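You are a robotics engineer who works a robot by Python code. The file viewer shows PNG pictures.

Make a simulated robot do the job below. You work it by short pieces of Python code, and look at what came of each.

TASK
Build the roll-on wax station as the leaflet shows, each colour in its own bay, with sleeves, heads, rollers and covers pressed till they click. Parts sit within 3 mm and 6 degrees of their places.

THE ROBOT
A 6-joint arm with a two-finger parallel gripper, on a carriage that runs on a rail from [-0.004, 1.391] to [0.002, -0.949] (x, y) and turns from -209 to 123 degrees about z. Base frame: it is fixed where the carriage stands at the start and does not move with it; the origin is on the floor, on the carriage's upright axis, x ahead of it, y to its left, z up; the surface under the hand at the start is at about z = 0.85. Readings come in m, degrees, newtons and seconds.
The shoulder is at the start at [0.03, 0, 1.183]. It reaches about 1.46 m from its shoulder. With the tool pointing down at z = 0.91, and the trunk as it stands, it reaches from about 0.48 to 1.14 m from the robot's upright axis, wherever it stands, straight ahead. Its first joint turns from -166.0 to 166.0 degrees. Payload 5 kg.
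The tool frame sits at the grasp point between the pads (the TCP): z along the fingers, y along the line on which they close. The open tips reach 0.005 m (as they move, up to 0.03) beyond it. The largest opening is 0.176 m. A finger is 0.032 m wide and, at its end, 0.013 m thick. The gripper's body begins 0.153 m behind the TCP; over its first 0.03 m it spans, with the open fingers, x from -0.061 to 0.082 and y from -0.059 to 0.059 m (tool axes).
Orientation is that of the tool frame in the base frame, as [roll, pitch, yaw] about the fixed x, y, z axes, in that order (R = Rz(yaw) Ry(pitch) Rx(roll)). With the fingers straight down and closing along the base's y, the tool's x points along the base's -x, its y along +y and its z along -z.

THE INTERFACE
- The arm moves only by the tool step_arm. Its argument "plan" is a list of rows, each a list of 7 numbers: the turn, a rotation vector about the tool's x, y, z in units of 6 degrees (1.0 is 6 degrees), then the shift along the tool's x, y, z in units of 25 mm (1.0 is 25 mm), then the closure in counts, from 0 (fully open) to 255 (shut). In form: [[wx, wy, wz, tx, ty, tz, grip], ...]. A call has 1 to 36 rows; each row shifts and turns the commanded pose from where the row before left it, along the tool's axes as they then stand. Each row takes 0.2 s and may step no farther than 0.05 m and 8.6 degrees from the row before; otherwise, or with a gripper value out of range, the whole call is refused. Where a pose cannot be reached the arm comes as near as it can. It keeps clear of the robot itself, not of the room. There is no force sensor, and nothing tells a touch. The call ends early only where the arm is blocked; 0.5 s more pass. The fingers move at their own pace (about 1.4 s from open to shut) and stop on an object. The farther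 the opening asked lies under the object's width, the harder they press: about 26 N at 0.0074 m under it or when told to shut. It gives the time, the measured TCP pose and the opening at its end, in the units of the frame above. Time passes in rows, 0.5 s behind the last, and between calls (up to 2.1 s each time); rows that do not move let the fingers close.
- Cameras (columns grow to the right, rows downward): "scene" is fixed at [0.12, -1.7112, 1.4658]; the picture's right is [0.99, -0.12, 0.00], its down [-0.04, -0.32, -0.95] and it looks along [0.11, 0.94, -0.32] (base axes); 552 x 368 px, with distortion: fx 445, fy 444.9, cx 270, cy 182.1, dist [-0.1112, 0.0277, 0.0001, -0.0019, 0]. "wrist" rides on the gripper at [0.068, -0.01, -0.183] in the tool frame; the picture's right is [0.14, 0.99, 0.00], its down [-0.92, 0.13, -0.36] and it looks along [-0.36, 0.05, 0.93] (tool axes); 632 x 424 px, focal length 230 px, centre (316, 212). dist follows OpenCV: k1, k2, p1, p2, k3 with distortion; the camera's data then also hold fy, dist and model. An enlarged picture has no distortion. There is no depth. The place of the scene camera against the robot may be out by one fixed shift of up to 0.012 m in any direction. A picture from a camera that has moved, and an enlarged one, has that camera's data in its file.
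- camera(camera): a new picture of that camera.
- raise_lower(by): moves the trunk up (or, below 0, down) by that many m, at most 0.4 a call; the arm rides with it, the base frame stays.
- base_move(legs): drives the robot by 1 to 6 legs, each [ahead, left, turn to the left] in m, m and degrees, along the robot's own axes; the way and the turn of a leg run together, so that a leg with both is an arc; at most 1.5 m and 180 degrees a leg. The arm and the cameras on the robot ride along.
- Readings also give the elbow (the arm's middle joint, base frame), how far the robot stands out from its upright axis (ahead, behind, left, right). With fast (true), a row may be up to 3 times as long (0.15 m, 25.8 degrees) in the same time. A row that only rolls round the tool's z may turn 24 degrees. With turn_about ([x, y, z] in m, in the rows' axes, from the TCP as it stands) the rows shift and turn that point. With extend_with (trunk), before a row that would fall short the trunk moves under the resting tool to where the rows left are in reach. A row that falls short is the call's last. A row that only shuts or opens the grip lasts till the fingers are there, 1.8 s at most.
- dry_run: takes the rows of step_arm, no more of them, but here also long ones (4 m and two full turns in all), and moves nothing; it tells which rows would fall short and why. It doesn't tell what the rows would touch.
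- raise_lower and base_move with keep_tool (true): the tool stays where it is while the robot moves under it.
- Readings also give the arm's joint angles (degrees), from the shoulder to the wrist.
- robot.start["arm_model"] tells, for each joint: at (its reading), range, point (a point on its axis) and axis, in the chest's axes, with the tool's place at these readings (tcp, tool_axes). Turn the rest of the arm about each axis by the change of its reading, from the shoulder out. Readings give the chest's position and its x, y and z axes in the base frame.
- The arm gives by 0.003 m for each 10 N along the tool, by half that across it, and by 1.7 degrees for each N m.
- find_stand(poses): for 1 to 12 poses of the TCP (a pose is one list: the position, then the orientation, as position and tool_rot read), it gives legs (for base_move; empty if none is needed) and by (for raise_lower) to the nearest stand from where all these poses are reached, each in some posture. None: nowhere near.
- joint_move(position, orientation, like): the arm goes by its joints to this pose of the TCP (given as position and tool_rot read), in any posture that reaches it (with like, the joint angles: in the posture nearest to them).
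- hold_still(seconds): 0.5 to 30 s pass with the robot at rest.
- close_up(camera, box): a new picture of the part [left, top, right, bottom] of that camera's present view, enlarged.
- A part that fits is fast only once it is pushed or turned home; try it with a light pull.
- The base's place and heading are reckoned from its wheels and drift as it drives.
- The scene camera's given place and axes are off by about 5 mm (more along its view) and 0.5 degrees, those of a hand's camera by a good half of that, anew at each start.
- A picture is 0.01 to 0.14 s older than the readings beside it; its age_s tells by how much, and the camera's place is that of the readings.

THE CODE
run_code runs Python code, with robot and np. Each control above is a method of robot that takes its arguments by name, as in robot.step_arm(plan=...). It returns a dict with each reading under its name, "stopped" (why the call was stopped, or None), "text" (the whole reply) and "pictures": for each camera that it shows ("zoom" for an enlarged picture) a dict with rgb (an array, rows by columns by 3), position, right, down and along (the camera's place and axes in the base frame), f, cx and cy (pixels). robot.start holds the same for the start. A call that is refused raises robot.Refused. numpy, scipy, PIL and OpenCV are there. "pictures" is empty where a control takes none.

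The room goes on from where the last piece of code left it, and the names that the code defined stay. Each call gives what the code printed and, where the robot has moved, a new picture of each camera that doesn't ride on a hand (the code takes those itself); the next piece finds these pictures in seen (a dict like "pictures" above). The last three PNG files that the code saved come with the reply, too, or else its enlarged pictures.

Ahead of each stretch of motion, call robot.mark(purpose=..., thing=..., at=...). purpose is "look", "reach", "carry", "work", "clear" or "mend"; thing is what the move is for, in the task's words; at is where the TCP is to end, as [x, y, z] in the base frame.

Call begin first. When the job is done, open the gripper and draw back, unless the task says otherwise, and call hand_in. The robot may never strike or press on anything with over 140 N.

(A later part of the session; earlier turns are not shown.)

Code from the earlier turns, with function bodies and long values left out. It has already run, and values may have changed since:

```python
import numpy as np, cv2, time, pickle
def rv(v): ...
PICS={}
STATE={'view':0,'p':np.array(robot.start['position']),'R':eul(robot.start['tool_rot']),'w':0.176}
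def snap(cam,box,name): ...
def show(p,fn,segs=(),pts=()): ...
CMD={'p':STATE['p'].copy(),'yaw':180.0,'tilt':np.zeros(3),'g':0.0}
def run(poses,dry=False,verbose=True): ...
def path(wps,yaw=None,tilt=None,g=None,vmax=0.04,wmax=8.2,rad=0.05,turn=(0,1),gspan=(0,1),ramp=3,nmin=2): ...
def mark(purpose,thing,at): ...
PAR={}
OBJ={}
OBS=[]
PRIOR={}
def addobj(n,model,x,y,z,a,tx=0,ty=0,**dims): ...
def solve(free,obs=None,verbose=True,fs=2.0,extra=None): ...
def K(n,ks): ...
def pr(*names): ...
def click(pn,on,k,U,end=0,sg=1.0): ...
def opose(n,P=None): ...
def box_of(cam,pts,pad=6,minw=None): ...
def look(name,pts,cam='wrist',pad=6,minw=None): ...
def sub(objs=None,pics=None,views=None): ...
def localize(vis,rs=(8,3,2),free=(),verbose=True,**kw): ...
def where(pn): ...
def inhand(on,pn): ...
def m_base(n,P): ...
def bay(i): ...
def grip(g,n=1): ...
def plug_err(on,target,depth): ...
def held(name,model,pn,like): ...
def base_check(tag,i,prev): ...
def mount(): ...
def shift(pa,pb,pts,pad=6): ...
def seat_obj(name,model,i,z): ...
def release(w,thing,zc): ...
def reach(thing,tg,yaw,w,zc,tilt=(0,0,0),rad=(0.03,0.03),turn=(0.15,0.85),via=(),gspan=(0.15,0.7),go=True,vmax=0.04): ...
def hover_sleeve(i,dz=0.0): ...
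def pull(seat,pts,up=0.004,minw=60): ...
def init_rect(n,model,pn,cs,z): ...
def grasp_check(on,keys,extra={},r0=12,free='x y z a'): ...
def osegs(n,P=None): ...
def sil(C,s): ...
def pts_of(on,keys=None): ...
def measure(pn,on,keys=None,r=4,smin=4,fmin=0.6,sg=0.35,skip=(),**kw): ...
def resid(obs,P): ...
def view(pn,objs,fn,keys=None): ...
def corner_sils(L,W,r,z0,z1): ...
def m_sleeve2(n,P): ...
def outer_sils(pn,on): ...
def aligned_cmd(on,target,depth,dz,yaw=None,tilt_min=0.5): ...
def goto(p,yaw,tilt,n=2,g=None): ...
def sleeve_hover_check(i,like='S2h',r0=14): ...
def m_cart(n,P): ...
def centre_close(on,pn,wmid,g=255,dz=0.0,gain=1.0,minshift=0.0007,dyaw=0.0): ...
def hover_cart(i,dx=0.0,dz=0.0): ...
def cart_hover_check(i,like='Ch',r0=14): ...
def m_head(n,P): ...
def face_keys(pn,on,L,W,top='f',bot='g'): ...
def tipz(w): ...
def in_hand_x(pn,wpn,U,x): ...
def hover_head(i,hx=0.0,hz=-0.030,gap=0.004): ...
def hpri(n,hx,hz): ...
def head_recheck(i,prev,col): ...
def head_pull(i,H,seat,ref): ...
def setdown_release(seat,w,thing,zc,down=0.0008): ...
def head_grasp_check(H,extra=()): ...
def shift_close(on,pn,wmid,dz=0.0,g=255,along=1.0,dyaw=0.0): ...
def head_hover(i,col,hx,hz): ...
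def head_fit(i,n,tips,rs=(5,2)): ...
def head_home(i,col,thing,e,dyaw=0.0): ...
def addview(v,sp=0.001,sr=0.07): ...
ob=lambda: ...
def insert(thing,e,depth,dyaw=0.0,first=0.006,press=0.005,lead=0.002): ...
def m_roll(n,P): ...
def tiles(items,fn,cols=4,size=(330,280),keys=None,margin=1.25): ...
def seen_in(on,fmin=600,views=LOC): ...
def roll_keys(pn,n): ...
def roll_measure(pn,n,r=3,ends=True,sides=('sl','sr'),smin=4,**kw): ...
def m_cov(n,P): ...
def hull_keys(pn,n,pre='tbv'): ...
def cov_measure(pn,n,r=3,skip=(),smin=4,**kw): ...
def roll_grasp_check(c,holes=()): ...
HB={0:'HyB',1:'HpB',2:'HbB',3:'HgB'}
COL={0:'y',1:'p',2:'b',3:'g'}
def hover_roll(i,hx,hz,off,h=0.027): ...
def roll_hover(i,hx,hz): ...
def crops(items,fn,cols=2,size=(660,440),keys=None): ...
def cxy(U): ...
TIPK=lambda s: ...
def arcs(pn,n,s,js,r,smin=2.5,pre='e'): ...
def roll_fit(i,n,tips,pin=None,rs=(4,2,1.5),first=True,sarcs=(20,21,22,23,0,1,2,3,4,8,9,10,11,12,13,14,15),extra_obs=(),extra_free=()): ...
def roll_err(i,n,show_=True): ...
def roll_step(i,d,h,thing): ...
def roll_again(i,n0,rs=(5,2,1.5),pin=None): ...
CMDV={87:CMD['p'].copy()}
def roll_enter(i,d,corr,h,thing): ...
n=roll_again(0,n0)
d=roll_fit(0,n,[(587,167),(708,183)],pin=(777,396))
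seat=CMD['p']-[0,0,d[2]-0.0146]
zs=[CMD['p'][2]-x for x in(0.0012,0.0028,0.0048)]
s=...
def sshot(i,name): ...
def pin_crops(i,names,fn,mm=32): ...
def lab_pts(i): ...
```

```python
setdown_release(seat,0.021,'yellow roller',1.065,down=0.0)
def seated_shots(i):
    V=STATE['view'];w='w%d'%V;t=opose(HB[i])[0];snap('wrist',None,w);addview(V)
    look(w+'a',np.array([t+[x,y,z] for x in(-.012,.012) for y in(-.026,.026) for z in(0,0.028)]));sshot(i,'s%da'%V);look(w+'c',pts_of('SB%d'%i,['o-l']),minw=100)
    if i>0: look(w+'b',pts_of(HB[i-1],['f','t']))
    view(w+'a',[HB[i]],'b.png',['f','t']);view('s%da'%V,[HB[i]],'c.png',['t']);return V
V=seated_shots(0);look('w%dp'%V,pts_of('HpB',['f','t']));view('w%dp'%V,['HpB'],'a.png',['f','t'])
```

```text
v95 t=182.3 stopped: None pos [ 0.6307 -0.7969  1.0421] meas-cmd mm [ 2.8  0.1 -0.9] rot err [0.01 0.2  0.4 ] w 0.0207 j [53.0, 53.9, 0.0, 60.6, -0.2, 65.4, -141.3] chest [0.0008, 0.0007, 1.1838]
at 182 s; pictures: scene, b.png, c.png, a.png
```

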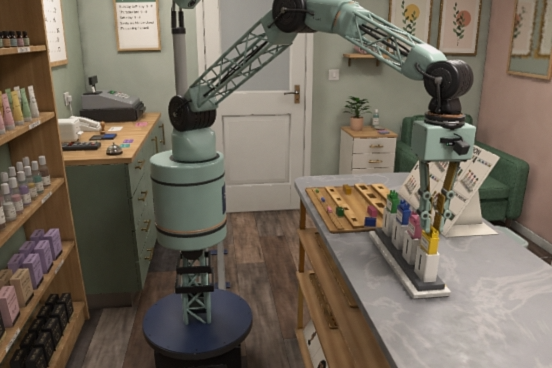

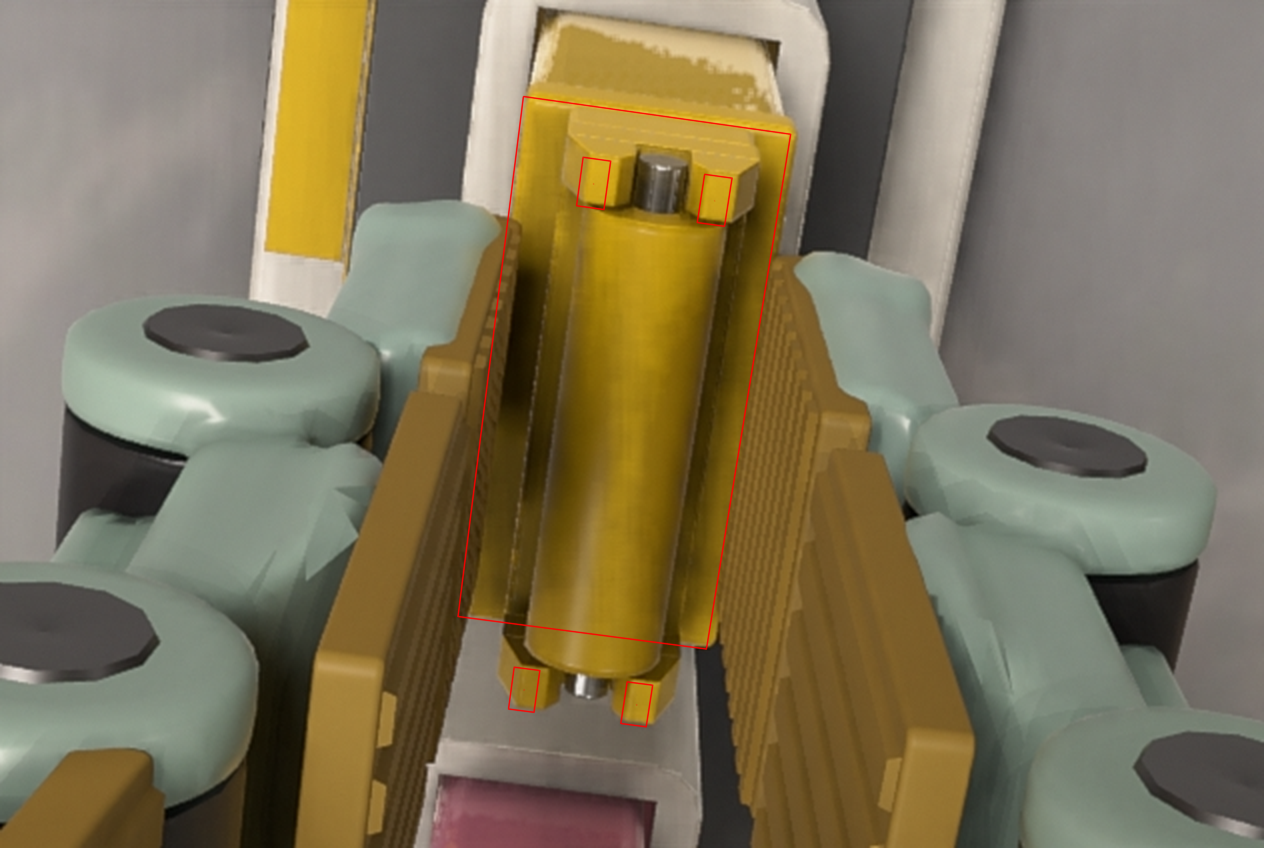

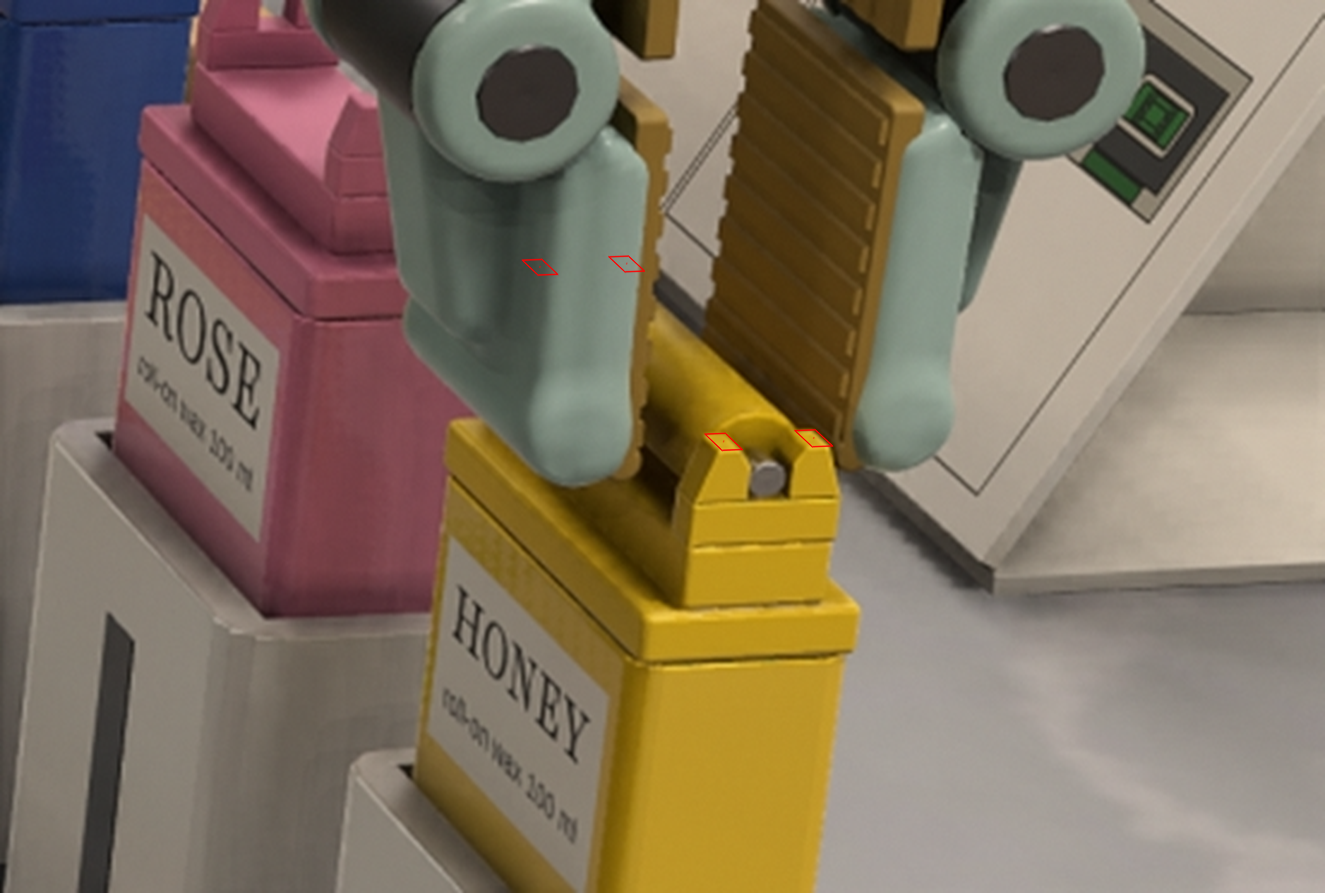

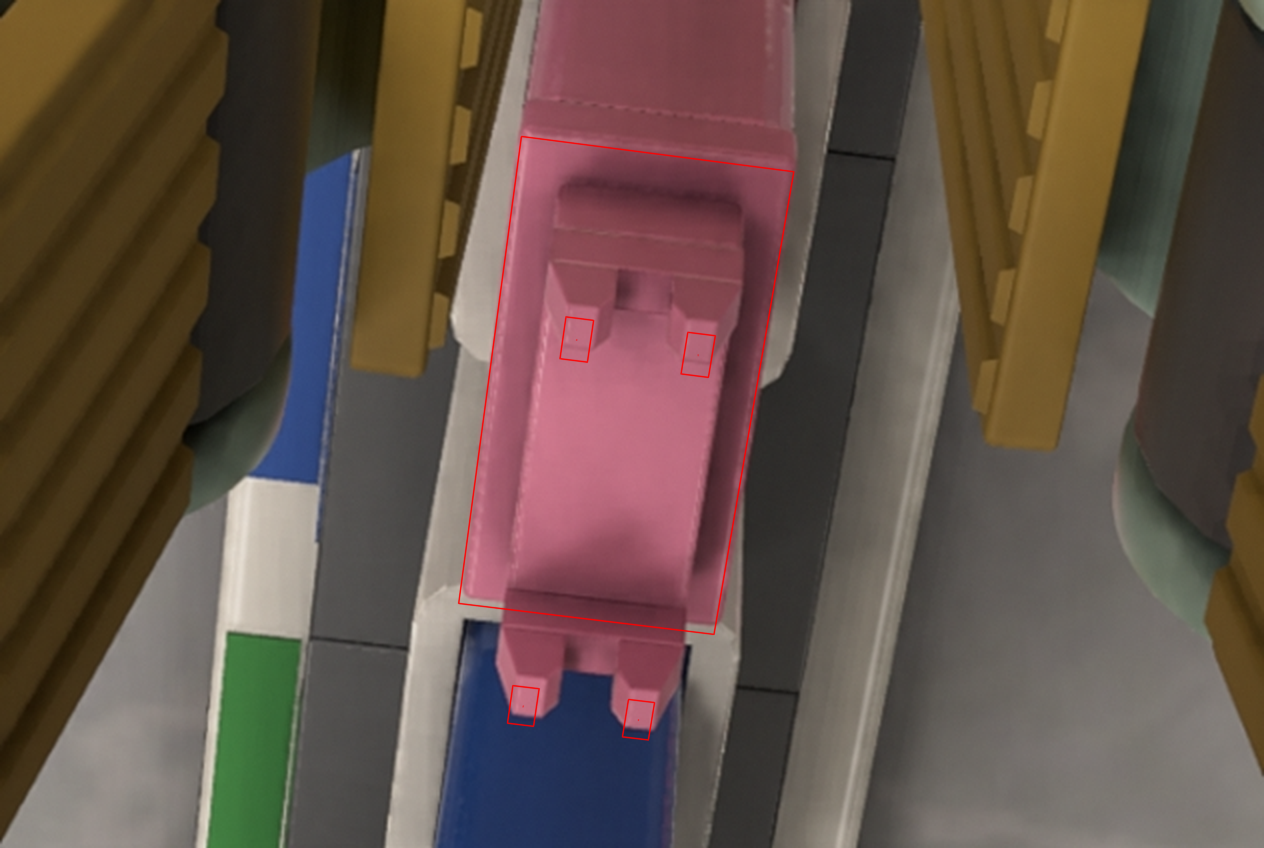

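```python
def new_head(i):
    old=HB[i];H='H%sB%d'%(COL[i],STATE['view']);OBJ[H]=m_head
    for k in'x y z a tx ty'.split(): PAR[H+'.'+k]=PAR[old+'.'+k]
    for k,s in dict(x=0.0005,y=0.0005,a=0.5).items(): PRIOR[H+'.'+k]=(PAR[old+'.'+k],s)
    PRIOR[H+'.tx']=(0,0.3);PRIOR[H+'.ty']=(0,0.3);PRIOR[H+'.z']=(1.0024,0.0002);HB[i]=H;return H
def m_rin(n,P):
    """roller given in the frame of its head: offsets u (along), v (across), h (up), p (pitch)"""
    d=m_roll(n,P);o=np.array([P[n+'.u'],P[n+'.v'],P[n+'.h']]);Q=rv(np.radians([0,P[n+'.ty2'],0]));H=RH[n]
    t,R=opose(H,P);return {k:(t+R@(o+Q@s[0]),t+R@(o+Q@s[1]))+tuple(s[2:]) for k,s in d.items()}
RH={}
def seated_fit(i,V,tips,pin=None,rs=(3,1.5,1.5),far=True,nearjs=(21,22,23,0,1,2,3),farjs=(21,22,23,0,1,2,3)):
    H=new_head(i);w='w%d'%V;wa=w+'a';sn='s%da'%V;n='R%sS%d'%(COL[i],V);addobj(n,m_rin,0,0,0,0,u=0,v=0,h=0.0146,ty2=0);RH[n]=H
    PRIOR[n+'.h']=(0.0146,0.001 if pin else 0.0001)
    OBS[:]=[o for o in OBS if not(PICS[o['p']].view==V or o['p']==sn)]
    for k,U in zip(['t--c','t-+c','t+-c','t++c'],tips):
        if U: click(wa,H,k,U,sg=2)
    if pin: click(sn,n,'c-',pin,sg=1.0)
    fr=addview(V)+K(H,'x y z a tx ty');ob=lambda:sub(views=[V])+sub(pics=[sn]);measure(w+'c','SB%d'%i,['i-l','b-l'],r=4,smin=2.5);solve(fr,sub(views=[V]),verbose=False)
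    for rr in rs:
        m=measure(wa,H,[k for k in TIPK('-')+(TIPK('+') if far else []) if k[-1]!='i'],r=min(rr,2),smin=2,t0=.15,t1=.85,dslope=0.6)+measure(wa,H,['g-l'],r=min(rr,2),smin=2)
        m+=measure(sn,H,['f-l','g-l','v-w','v-l'],r=min(rr,2.5),smin=2,minlen=4)
        OBS[:]=[o for o in OBS if not(o['o']==n and not o.get('pt'))]
        a=arcs(wa,n,'-',nearjs,rr*1.3,smin=2)+arcs(wa,n,'+',farjs,rr*1.3,smin=2)+measure(wa,n,['sl','sr'],r=rr,smin=2)+measure(wa,n,['n-l','n-r'],r=rr,smin=2,t0=.3,t1=.9)
        solve(fr+K(n,'u v h'),ob(),verbose=rr is rs[-1] and False)
    print(len(m),len(a),'roller in forks mm: along %.2f across %.2f up %.2f'%tuple(1000*PAR[n+'.'+k] for k in'uvh'));pr(H);t,R=opose(H);L=PAR['Lb.'+COL[i]]/2
    crops([(wa,[H,n],t+R@[-L+0.003,0,0.017],24,['t-','e-','k-']),(wa,[H,n],t+R@[L-0.003,0,0.017],24,['t+','e+','k+']),(sn,[H,n],t+R@[-L,0,0.014],32,['t-','k-']),(wa,[],t+R@[-L+0.003,0,0.017],24,[])],'a.png');return n
nS=seated_fit(0,95,[(595,180),(717,197),(526,686),(640,702)],pin=(767,478))
```

```text
15 17 roller in forks mm: along -0.12 across 0.10 up 15.30
HyB95 x=629.74(0.09) y=-797.22(0.10) z=1002.48(0.08) a=88.75(0.11) tx=0.13(0.12) ty=0.22(0.24)
at 182 s; pictures: a.png
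```

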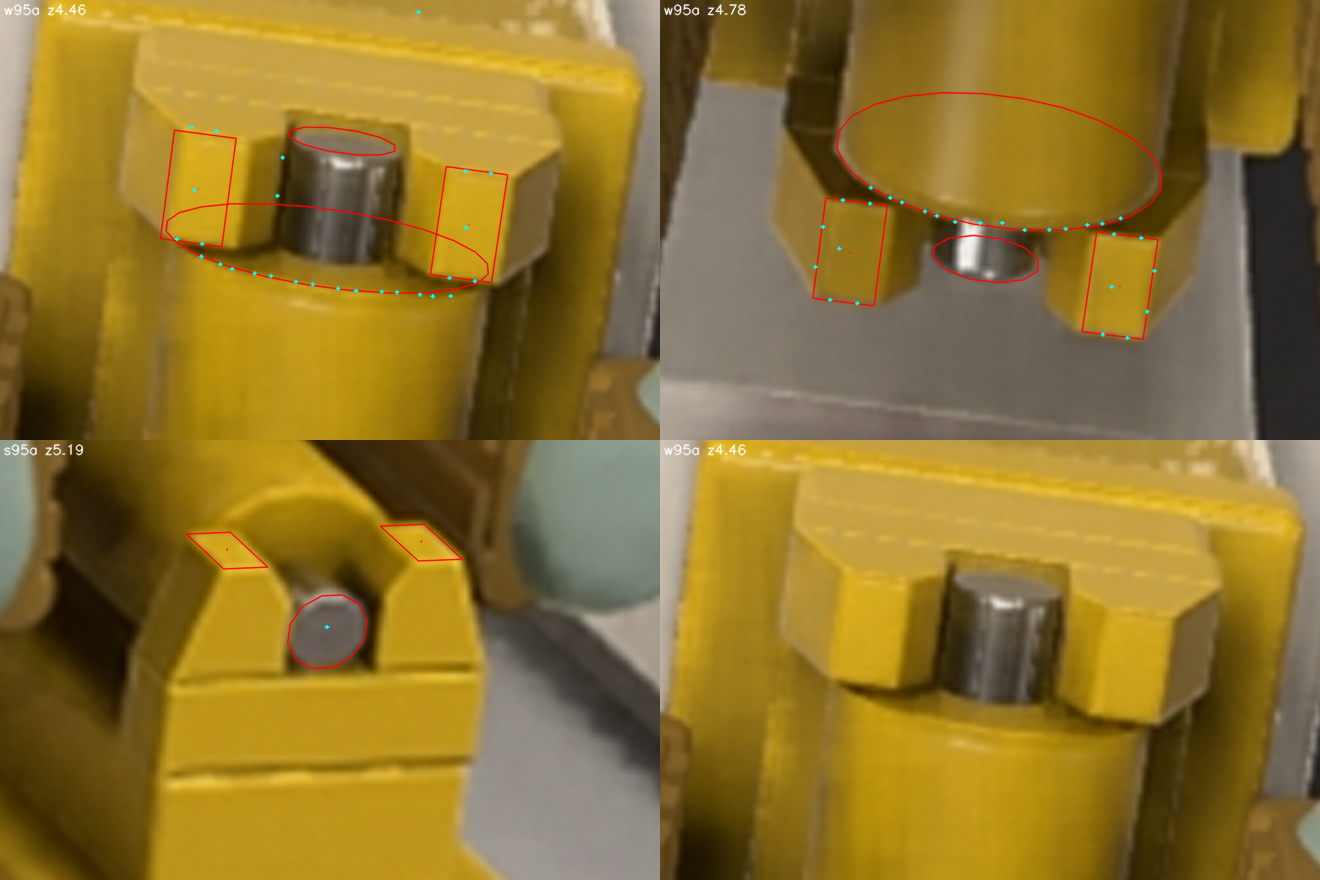

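```python
t=opose('Rp')[0];tg=t+[0,0.0105,-0.0018+tipz(0.021)]-np.array([0.0007,-0.0017,0])
def reach2(thing,tg,yaw,w,zc,rad,slow=(0.005,0.0025,0.0008),**kw):
    """like reach, with a slow last stretch"""
    tg=np.array(tg,float);pl=reach(thing,tg+[0,0,slow[0]],yaw,w,zc,rad=rad,go=False,**kw);q=pl[-1]
    pl+=[(tg+[0,0,s],)+q[1:] for s in slow[1:]+(0,)]
    txt=run(pl,dry=True);assert txt=='every row is in reach',txt
    mark('reach' if w is not None else 'carry',thing,tg);return run(pl)
reach2('pink roller',tg,270.0,0.021,1.068,rad=(0.015,0.11),slow=(0.004,0.001))
roll_grasp_check('p',['h1'])
```

```text
v96 t=186.9 stopped: None pos [ 0.509  -0.271   0.8943] meas-cmd mm [-0.5 -0.1 -1.4] rot err [ 0.  -0.   0.3] w 0.0207 j [29.6, 36.1, 0.0, 133.2, 0.0, 10.7, -119.8] chest [0.0009, 0.0007, 1.1838]
n 18 median px 0.21 rms 0.31 bad []
14 ['sl', 'sr']
w96 tool [ 509.4 -272.9  895.6] minus cmd [-0.1 -2.  -0.1] rot [-0.13 -0.1   0.34]
Rp in hand frame mm [ 10.2   0.7 -27. ] yaw 179.78 tilt [-0.1   0.13]
at 187 s; pictures: scene, b.png, a.png, c.png
```

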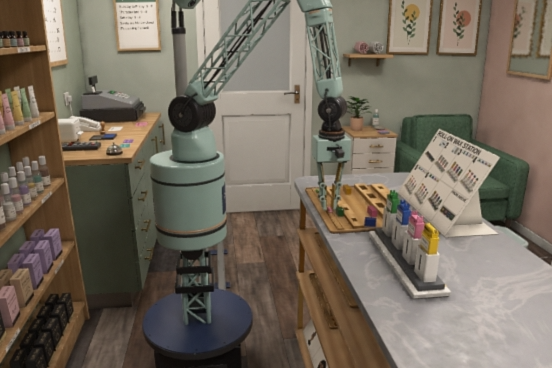

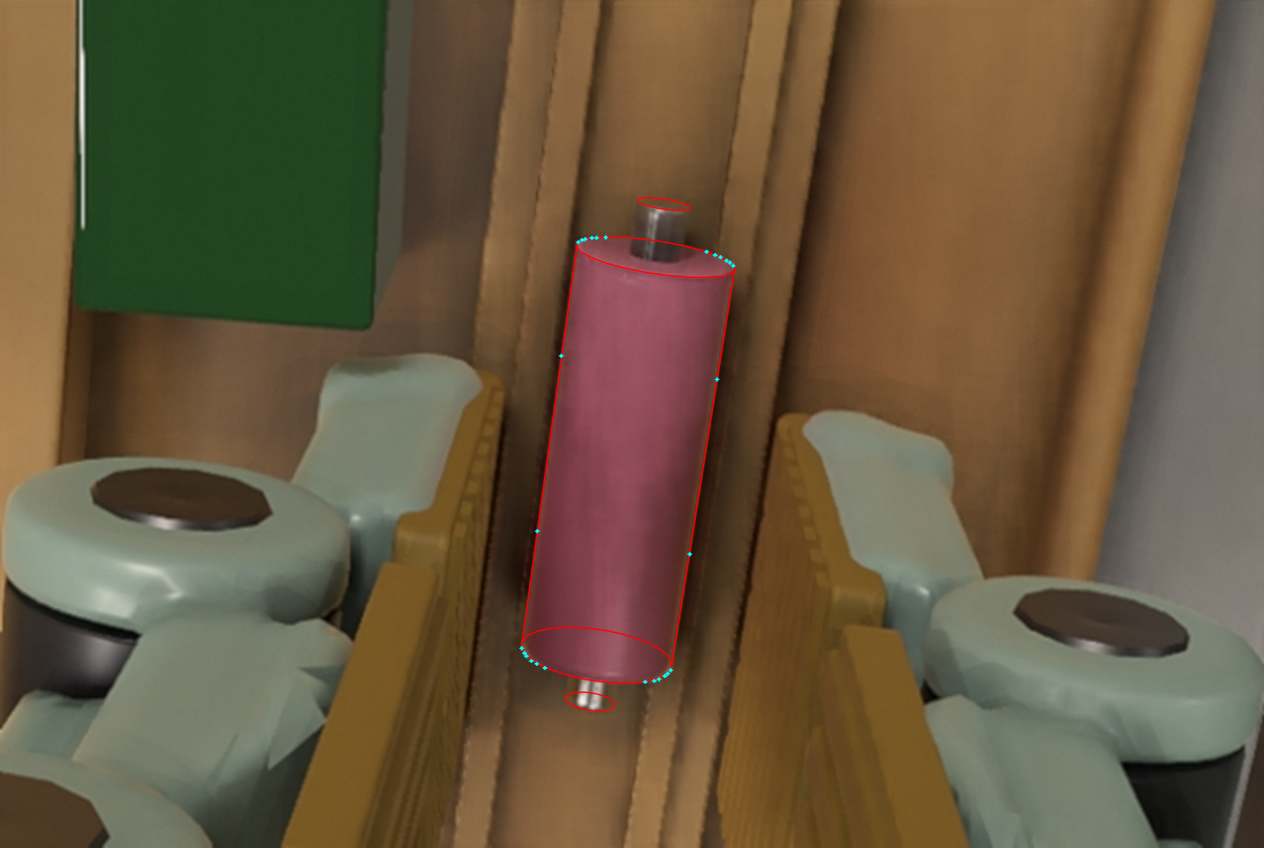

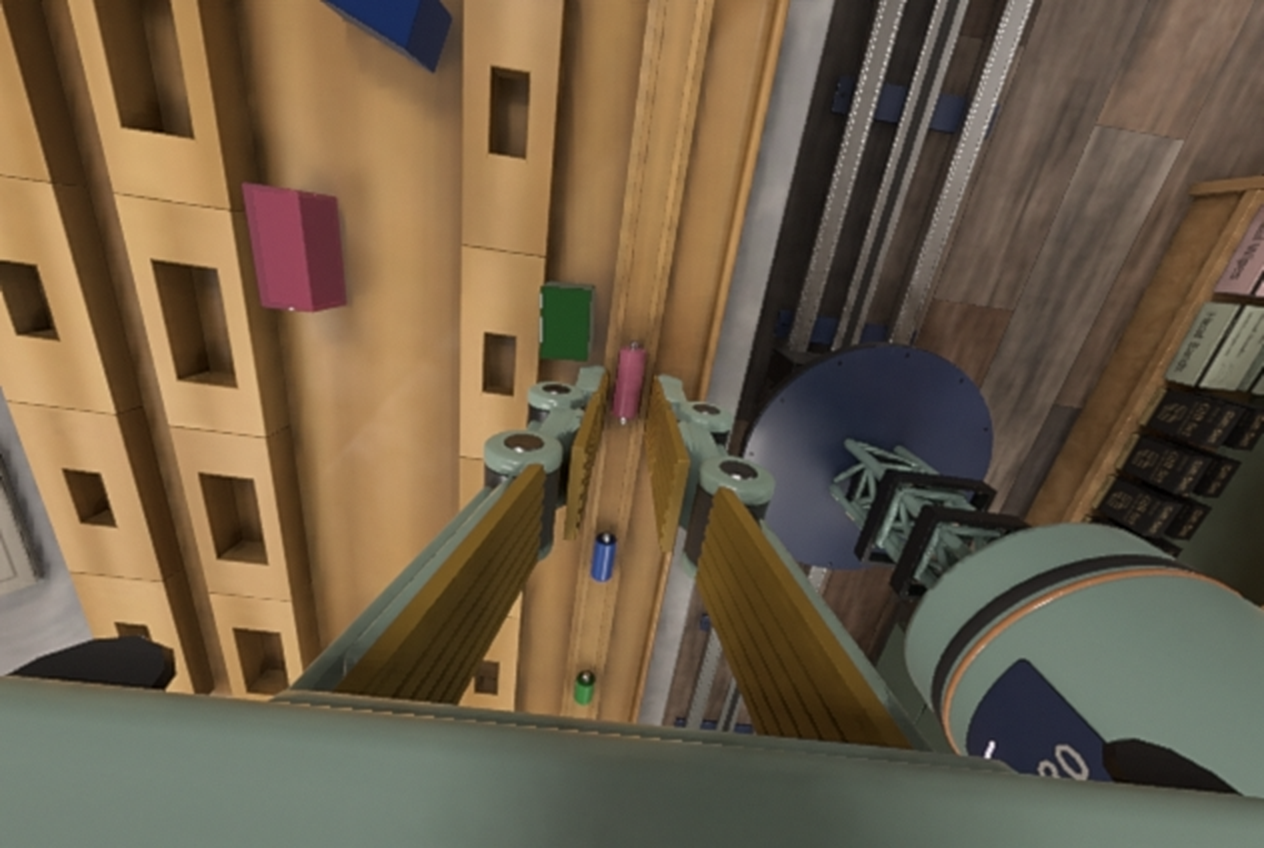

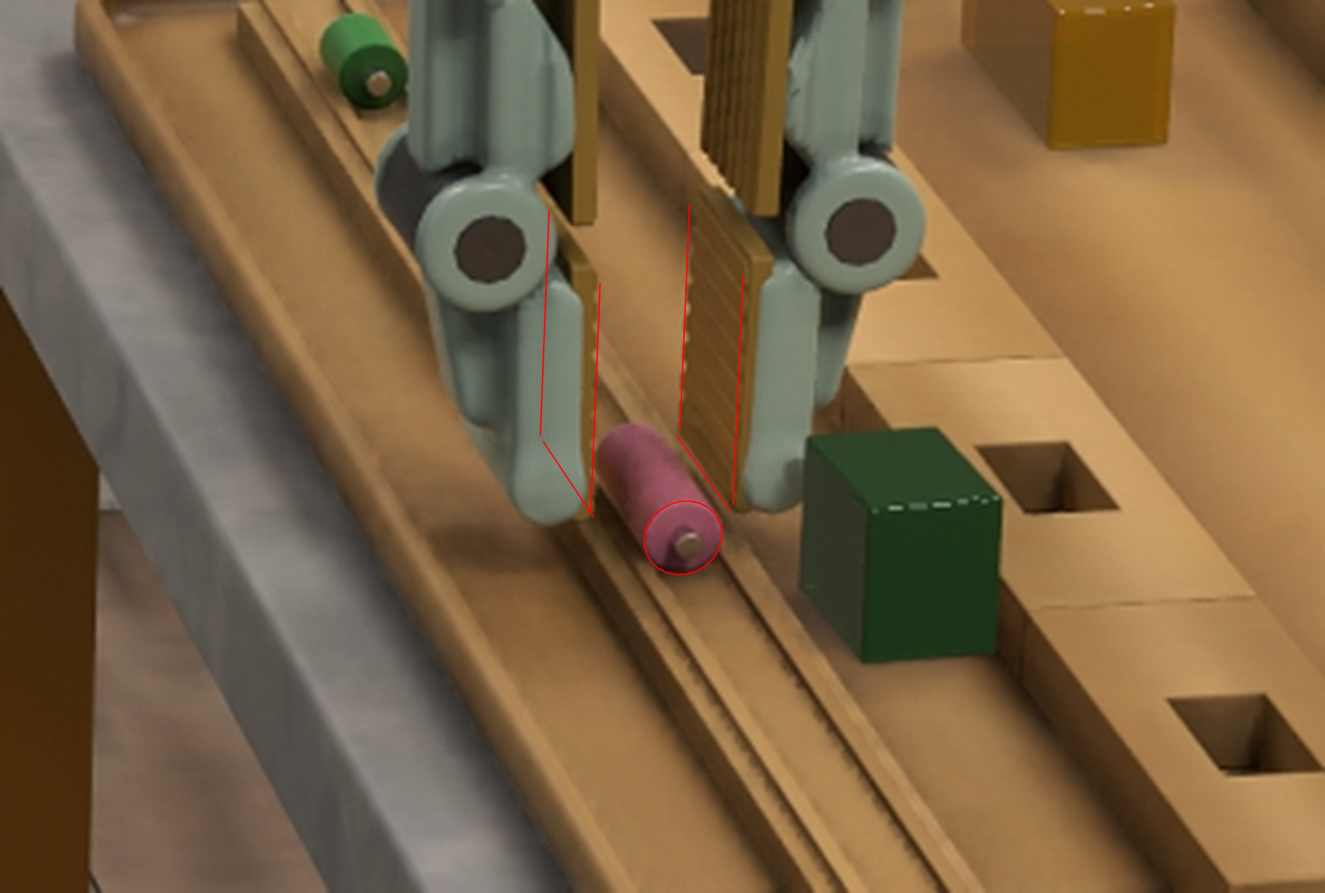

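```python
look('w96g',pts_of('Vg',['t','b']));look('w96p',pts_of('Vp',['t','b']))
def roll_close(c,w,dz):
    n='R'+c;shift_close(n,w,0.017,dz=dz,along=0);V=STATE['view'];t=opose(n)[0]
    look('s%da'%V,np.r_[pts_of(n,['e']),[t+[0,0,0.03]]],'scene',minw=56,pad=2);view('s%da'%V,[n],'c.png',['e-'])
    look('w%da'%V,np.array([t+[x,y,0] for x in(-.012,.012) for y in(-.026,.026)]));view('w%da'%V,[n],'a.png',['s','e','k'])
roll_close('p','w96',-0.0014)
```

```text
v97 t=187.8 stopped: None pos [ 0.5108 -0.2717  0.8928] meas-cmd mm [ 0.6 -0.8 -1.5] rot err [ 0.  -0.1  0.3] w 0.0122 j [29.6, 36.2, 0.0, 133.2, 0.0, 10.5, -119.8] chest [0.0009, 0.0006, 1.1838]
at 188 s; pictures: scene, c.png, a.png
```

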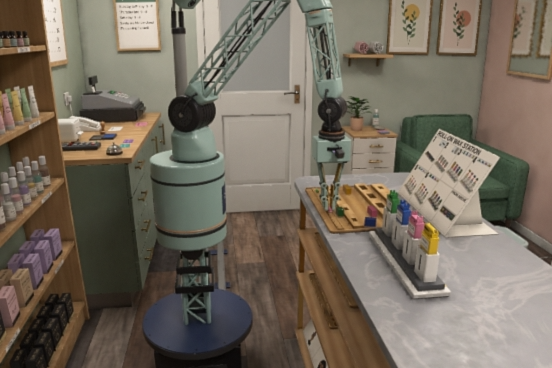

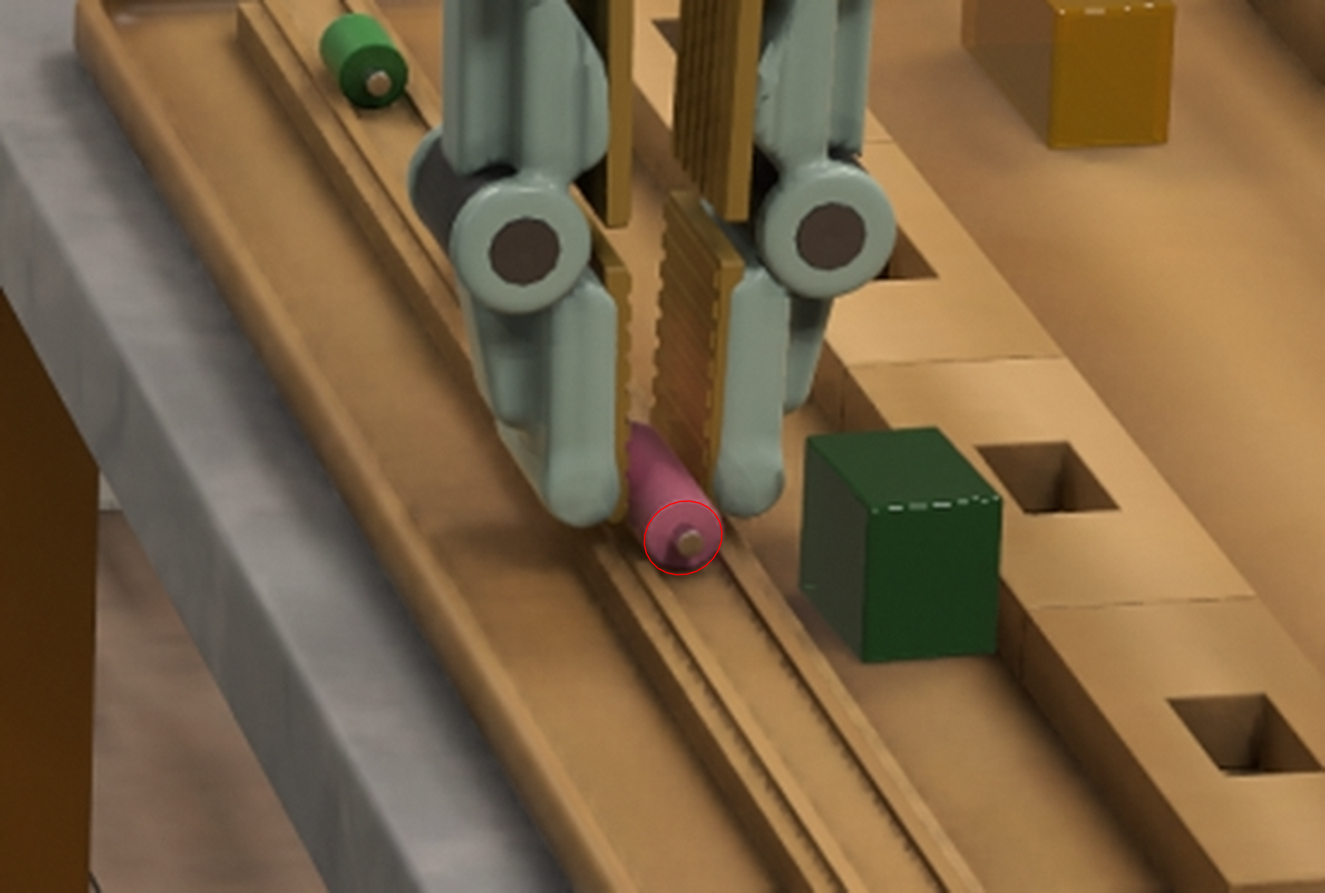

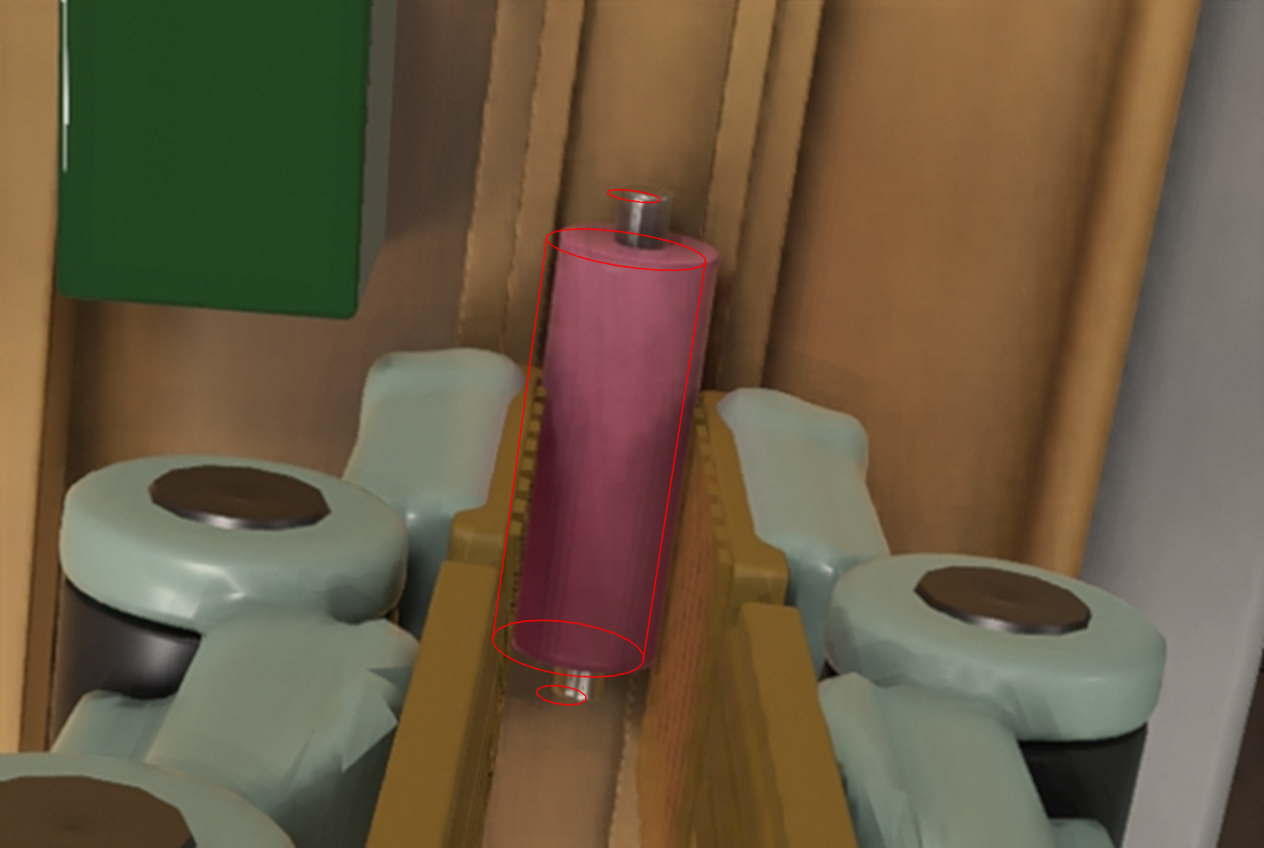

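```python
H='HpB';PRIOR[H+'.tx']=(0,0.3);PRIOR[H+'.ty']=(0,0.3);PRIOR[H+'.z']=(1.0024,0.0002)
for k,U in zip(['t--c','t-+c','t+-c','t++c'],[(577,328),(699,342),(525,697),(640,712)]): click('w95p',H,k,U,sg=1.5)
solve(K(H,'x y z a'),sub([H]),verbose=False)
for rr in(3,1.5):
    m=measure('w95p',H,['f+w','f-w','g-l'],r=rr,smin=2)+measure('s87a',H,['f-l','g-l','g+w','v-l'],r=rr,smin=2,minlen=4,t1=0.7)
    solve(K(H,'x y z a tx ty'),sub([H]),verbose=rr<2)
print(m);pr(H)
hx,hz=0.0102,-0.0252
reach2('pink roller',hover_roll(1,hx,hz,[0.0017,-0.0005,-0.0003],h=0.0262),268,None,1.075,rad=(0.08,0.02),slow=(0.008,0.0045,0.0022,0.0007))
n=roll_hover(1,hx,hz);CMDV[STATE['view']]=CMD['p'].copy()
```

```text
n 10 median px 0.18 rms 0.44 bad []
['f-w', 'g-l', 'f-l', 'g+w', 'g-l', 'v-l']
HpB x=633.18(0.04) y=-709.33(0.07) z=1002.66(0.08) a=88.46(0.13) tx=0.13(0.17) ty=-0.05(0.22)
v98 t=192.4 stopped: None pos [ 0.6339 -0.6989  1.0537] meas-cmd mm [ 2.4 -0.3 -0.7] rot err [ 0.1 -0.1  0.4] w 0.0122 j [49.2, 46.4, 0.0, 75.7, 0.1, 57.9, -137.7] chest [0.0009, 0.0006, 1.1838]
at 192 s; pictures: scene, a.png, c.png
```

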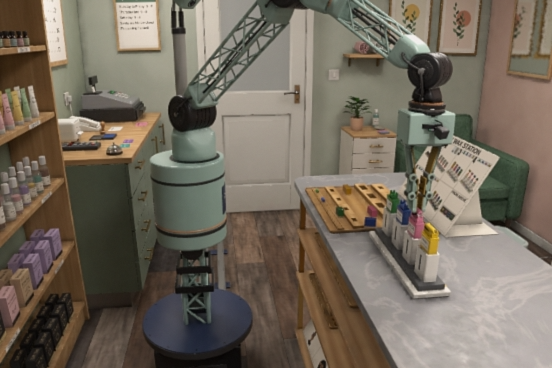

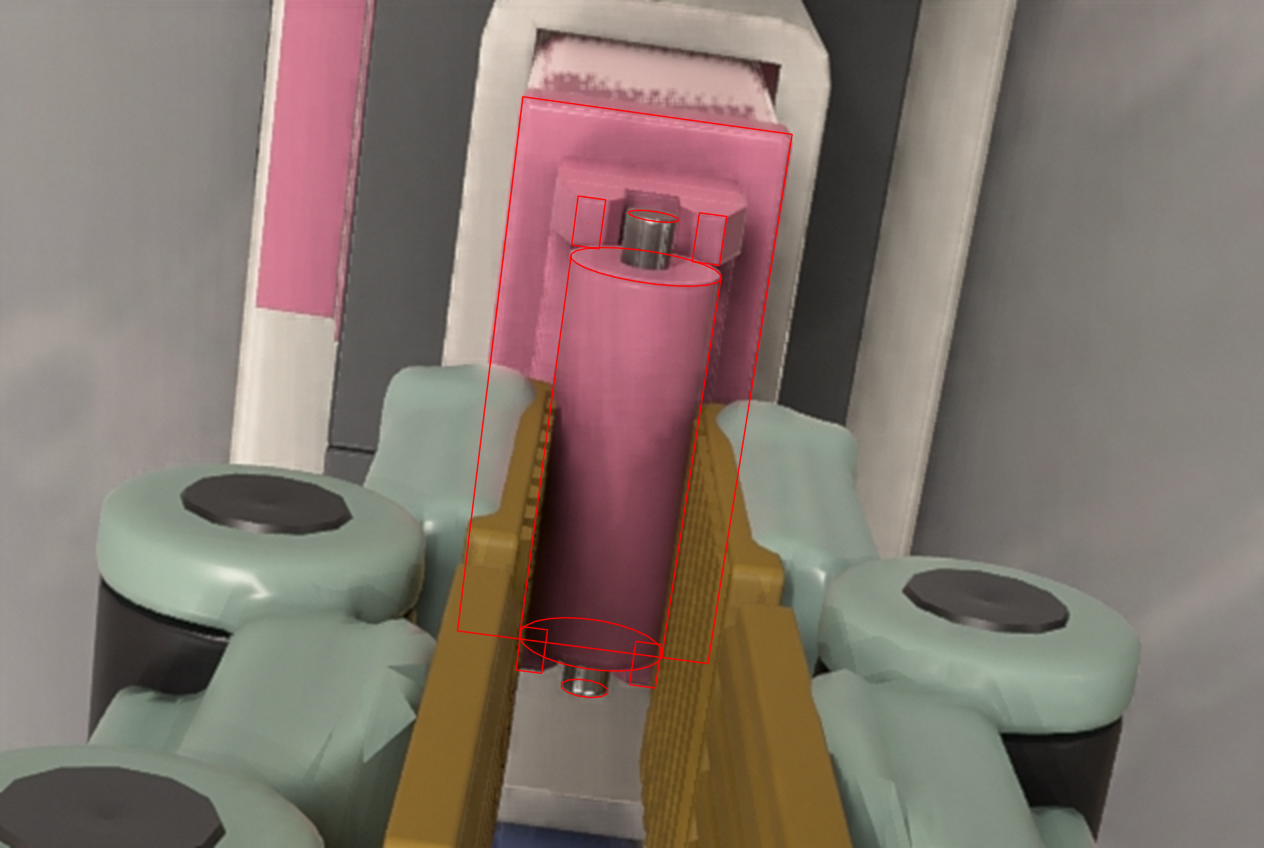

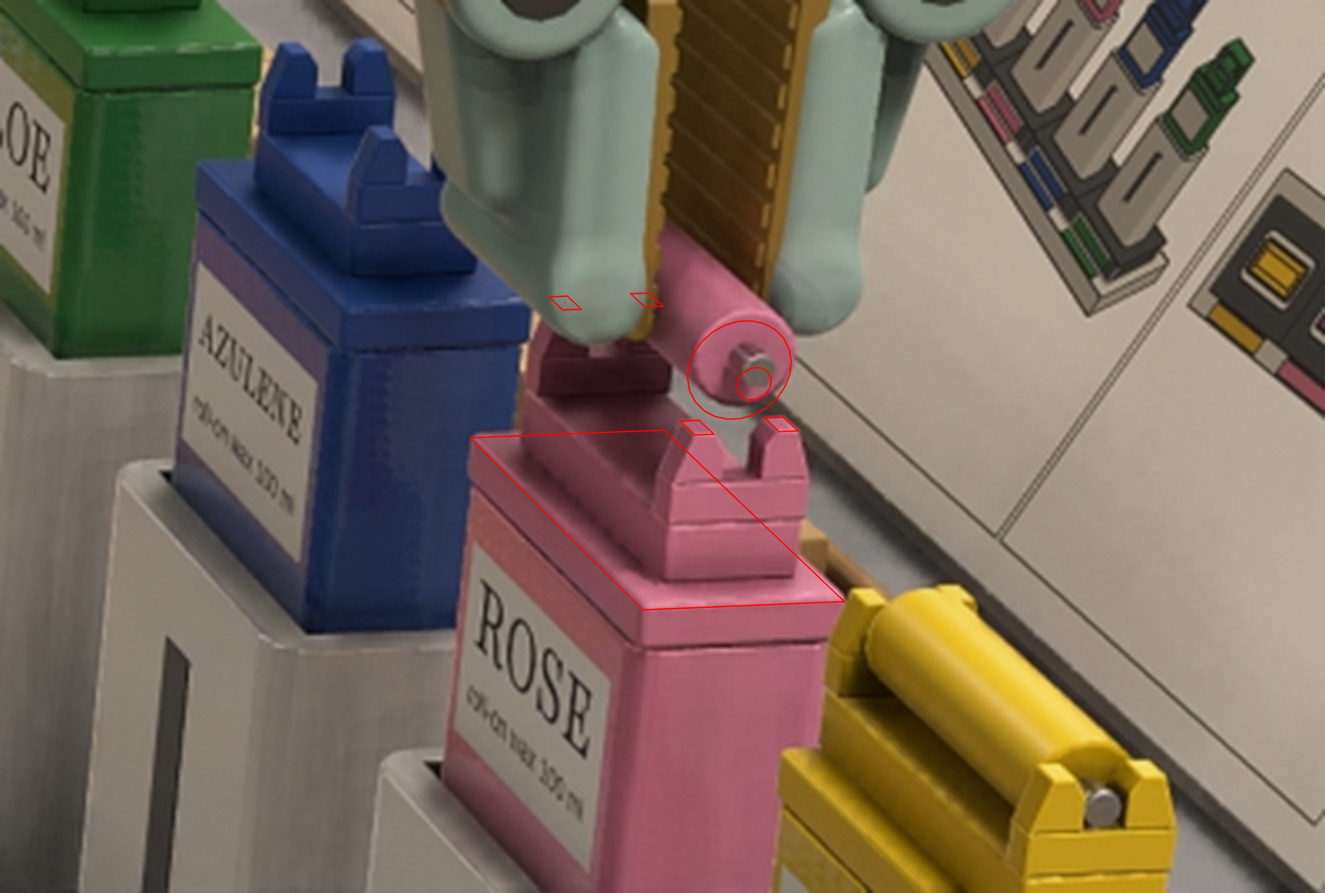

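```python
d=roll_fit(1,n,[(588,219),(710,235)],pin=(757,372))
```

```text
n 64 median px 0.27 rms 0.58 bad [('w98c', 'SB1', 'b-l', [1.4, 1.5]), ('w98a', 'HpB', 't-+n', [-1.5, -0.2])]
['t-+o', 't-+e', 't-+n', 't--o', 't--e', 't--n', 'g-l', 'f-l', 'g-l', 'v-l'] 24 15
Rp98 x=10.41(0.09) y=0.15(0.05) z=-25.05(0.31) a=-0.15(0.18) tx=0.00 ty=-0.05(0.31)
HpB x=633.19(0.04) y=-709.32(0.05) z=1002.71(0.06) a=88.52(0.10) tx=0.19(0.11) ty=-0.17(0.18)
w98 tool [ 633.5 -700.6 1054.7] minus cmd [ 2.1 -2.   0.3] rot [ 0.23 -0.17  0.25]
roller in head frame mm (along, across, up) [-1.48 -0.39 26.9 ] yaw -0.41 pitch -0.01
at 192 s; pictures: a.png
```

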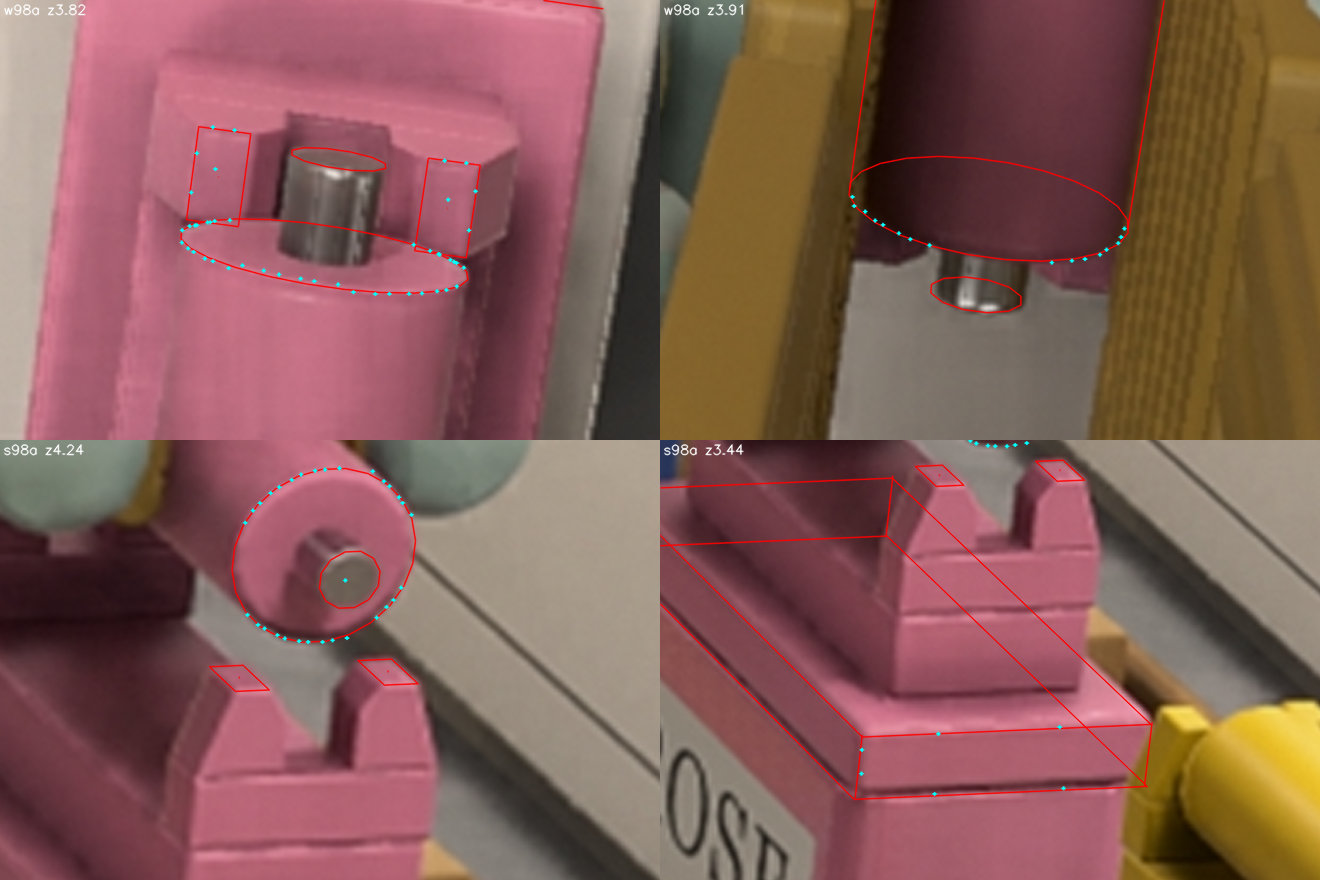

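```python
def roll_nudge(i,d,corr,h,thing):
    t,R=opose(HB[i]);dz=h-d[2];a=CMD['p']+R@np.array([corr[0],corr[1],0])+[0,0,dz*0.45];b=np.r_[a[:2],CMD['p'][2]+dz];mark('carry',thing,b)
    return run([(q,CMD['yaw'],CMD['tilt'].copy(),CMD['g']) for q in(a,b)])
roll_nudge(1,d,(0.001,0.0003),0.0245,'pink roller');n0=n;n=roll_again(1,n0)
```

```text
v99 t=193.1 stopped: None pos [ 0.6342 -0.697   1.0518] meas-cmd mm [ 3.   0.6 -0.2] rot err [-0.  -0.1  0.4] w 0.0122 j [49.2, 46.4, 0.0, 76.0, 0.1, 57.5, -137.6] chest [0.001, 0.0005, 1.1838]
at 193 s; pictures: scene, b.png, c.png
```

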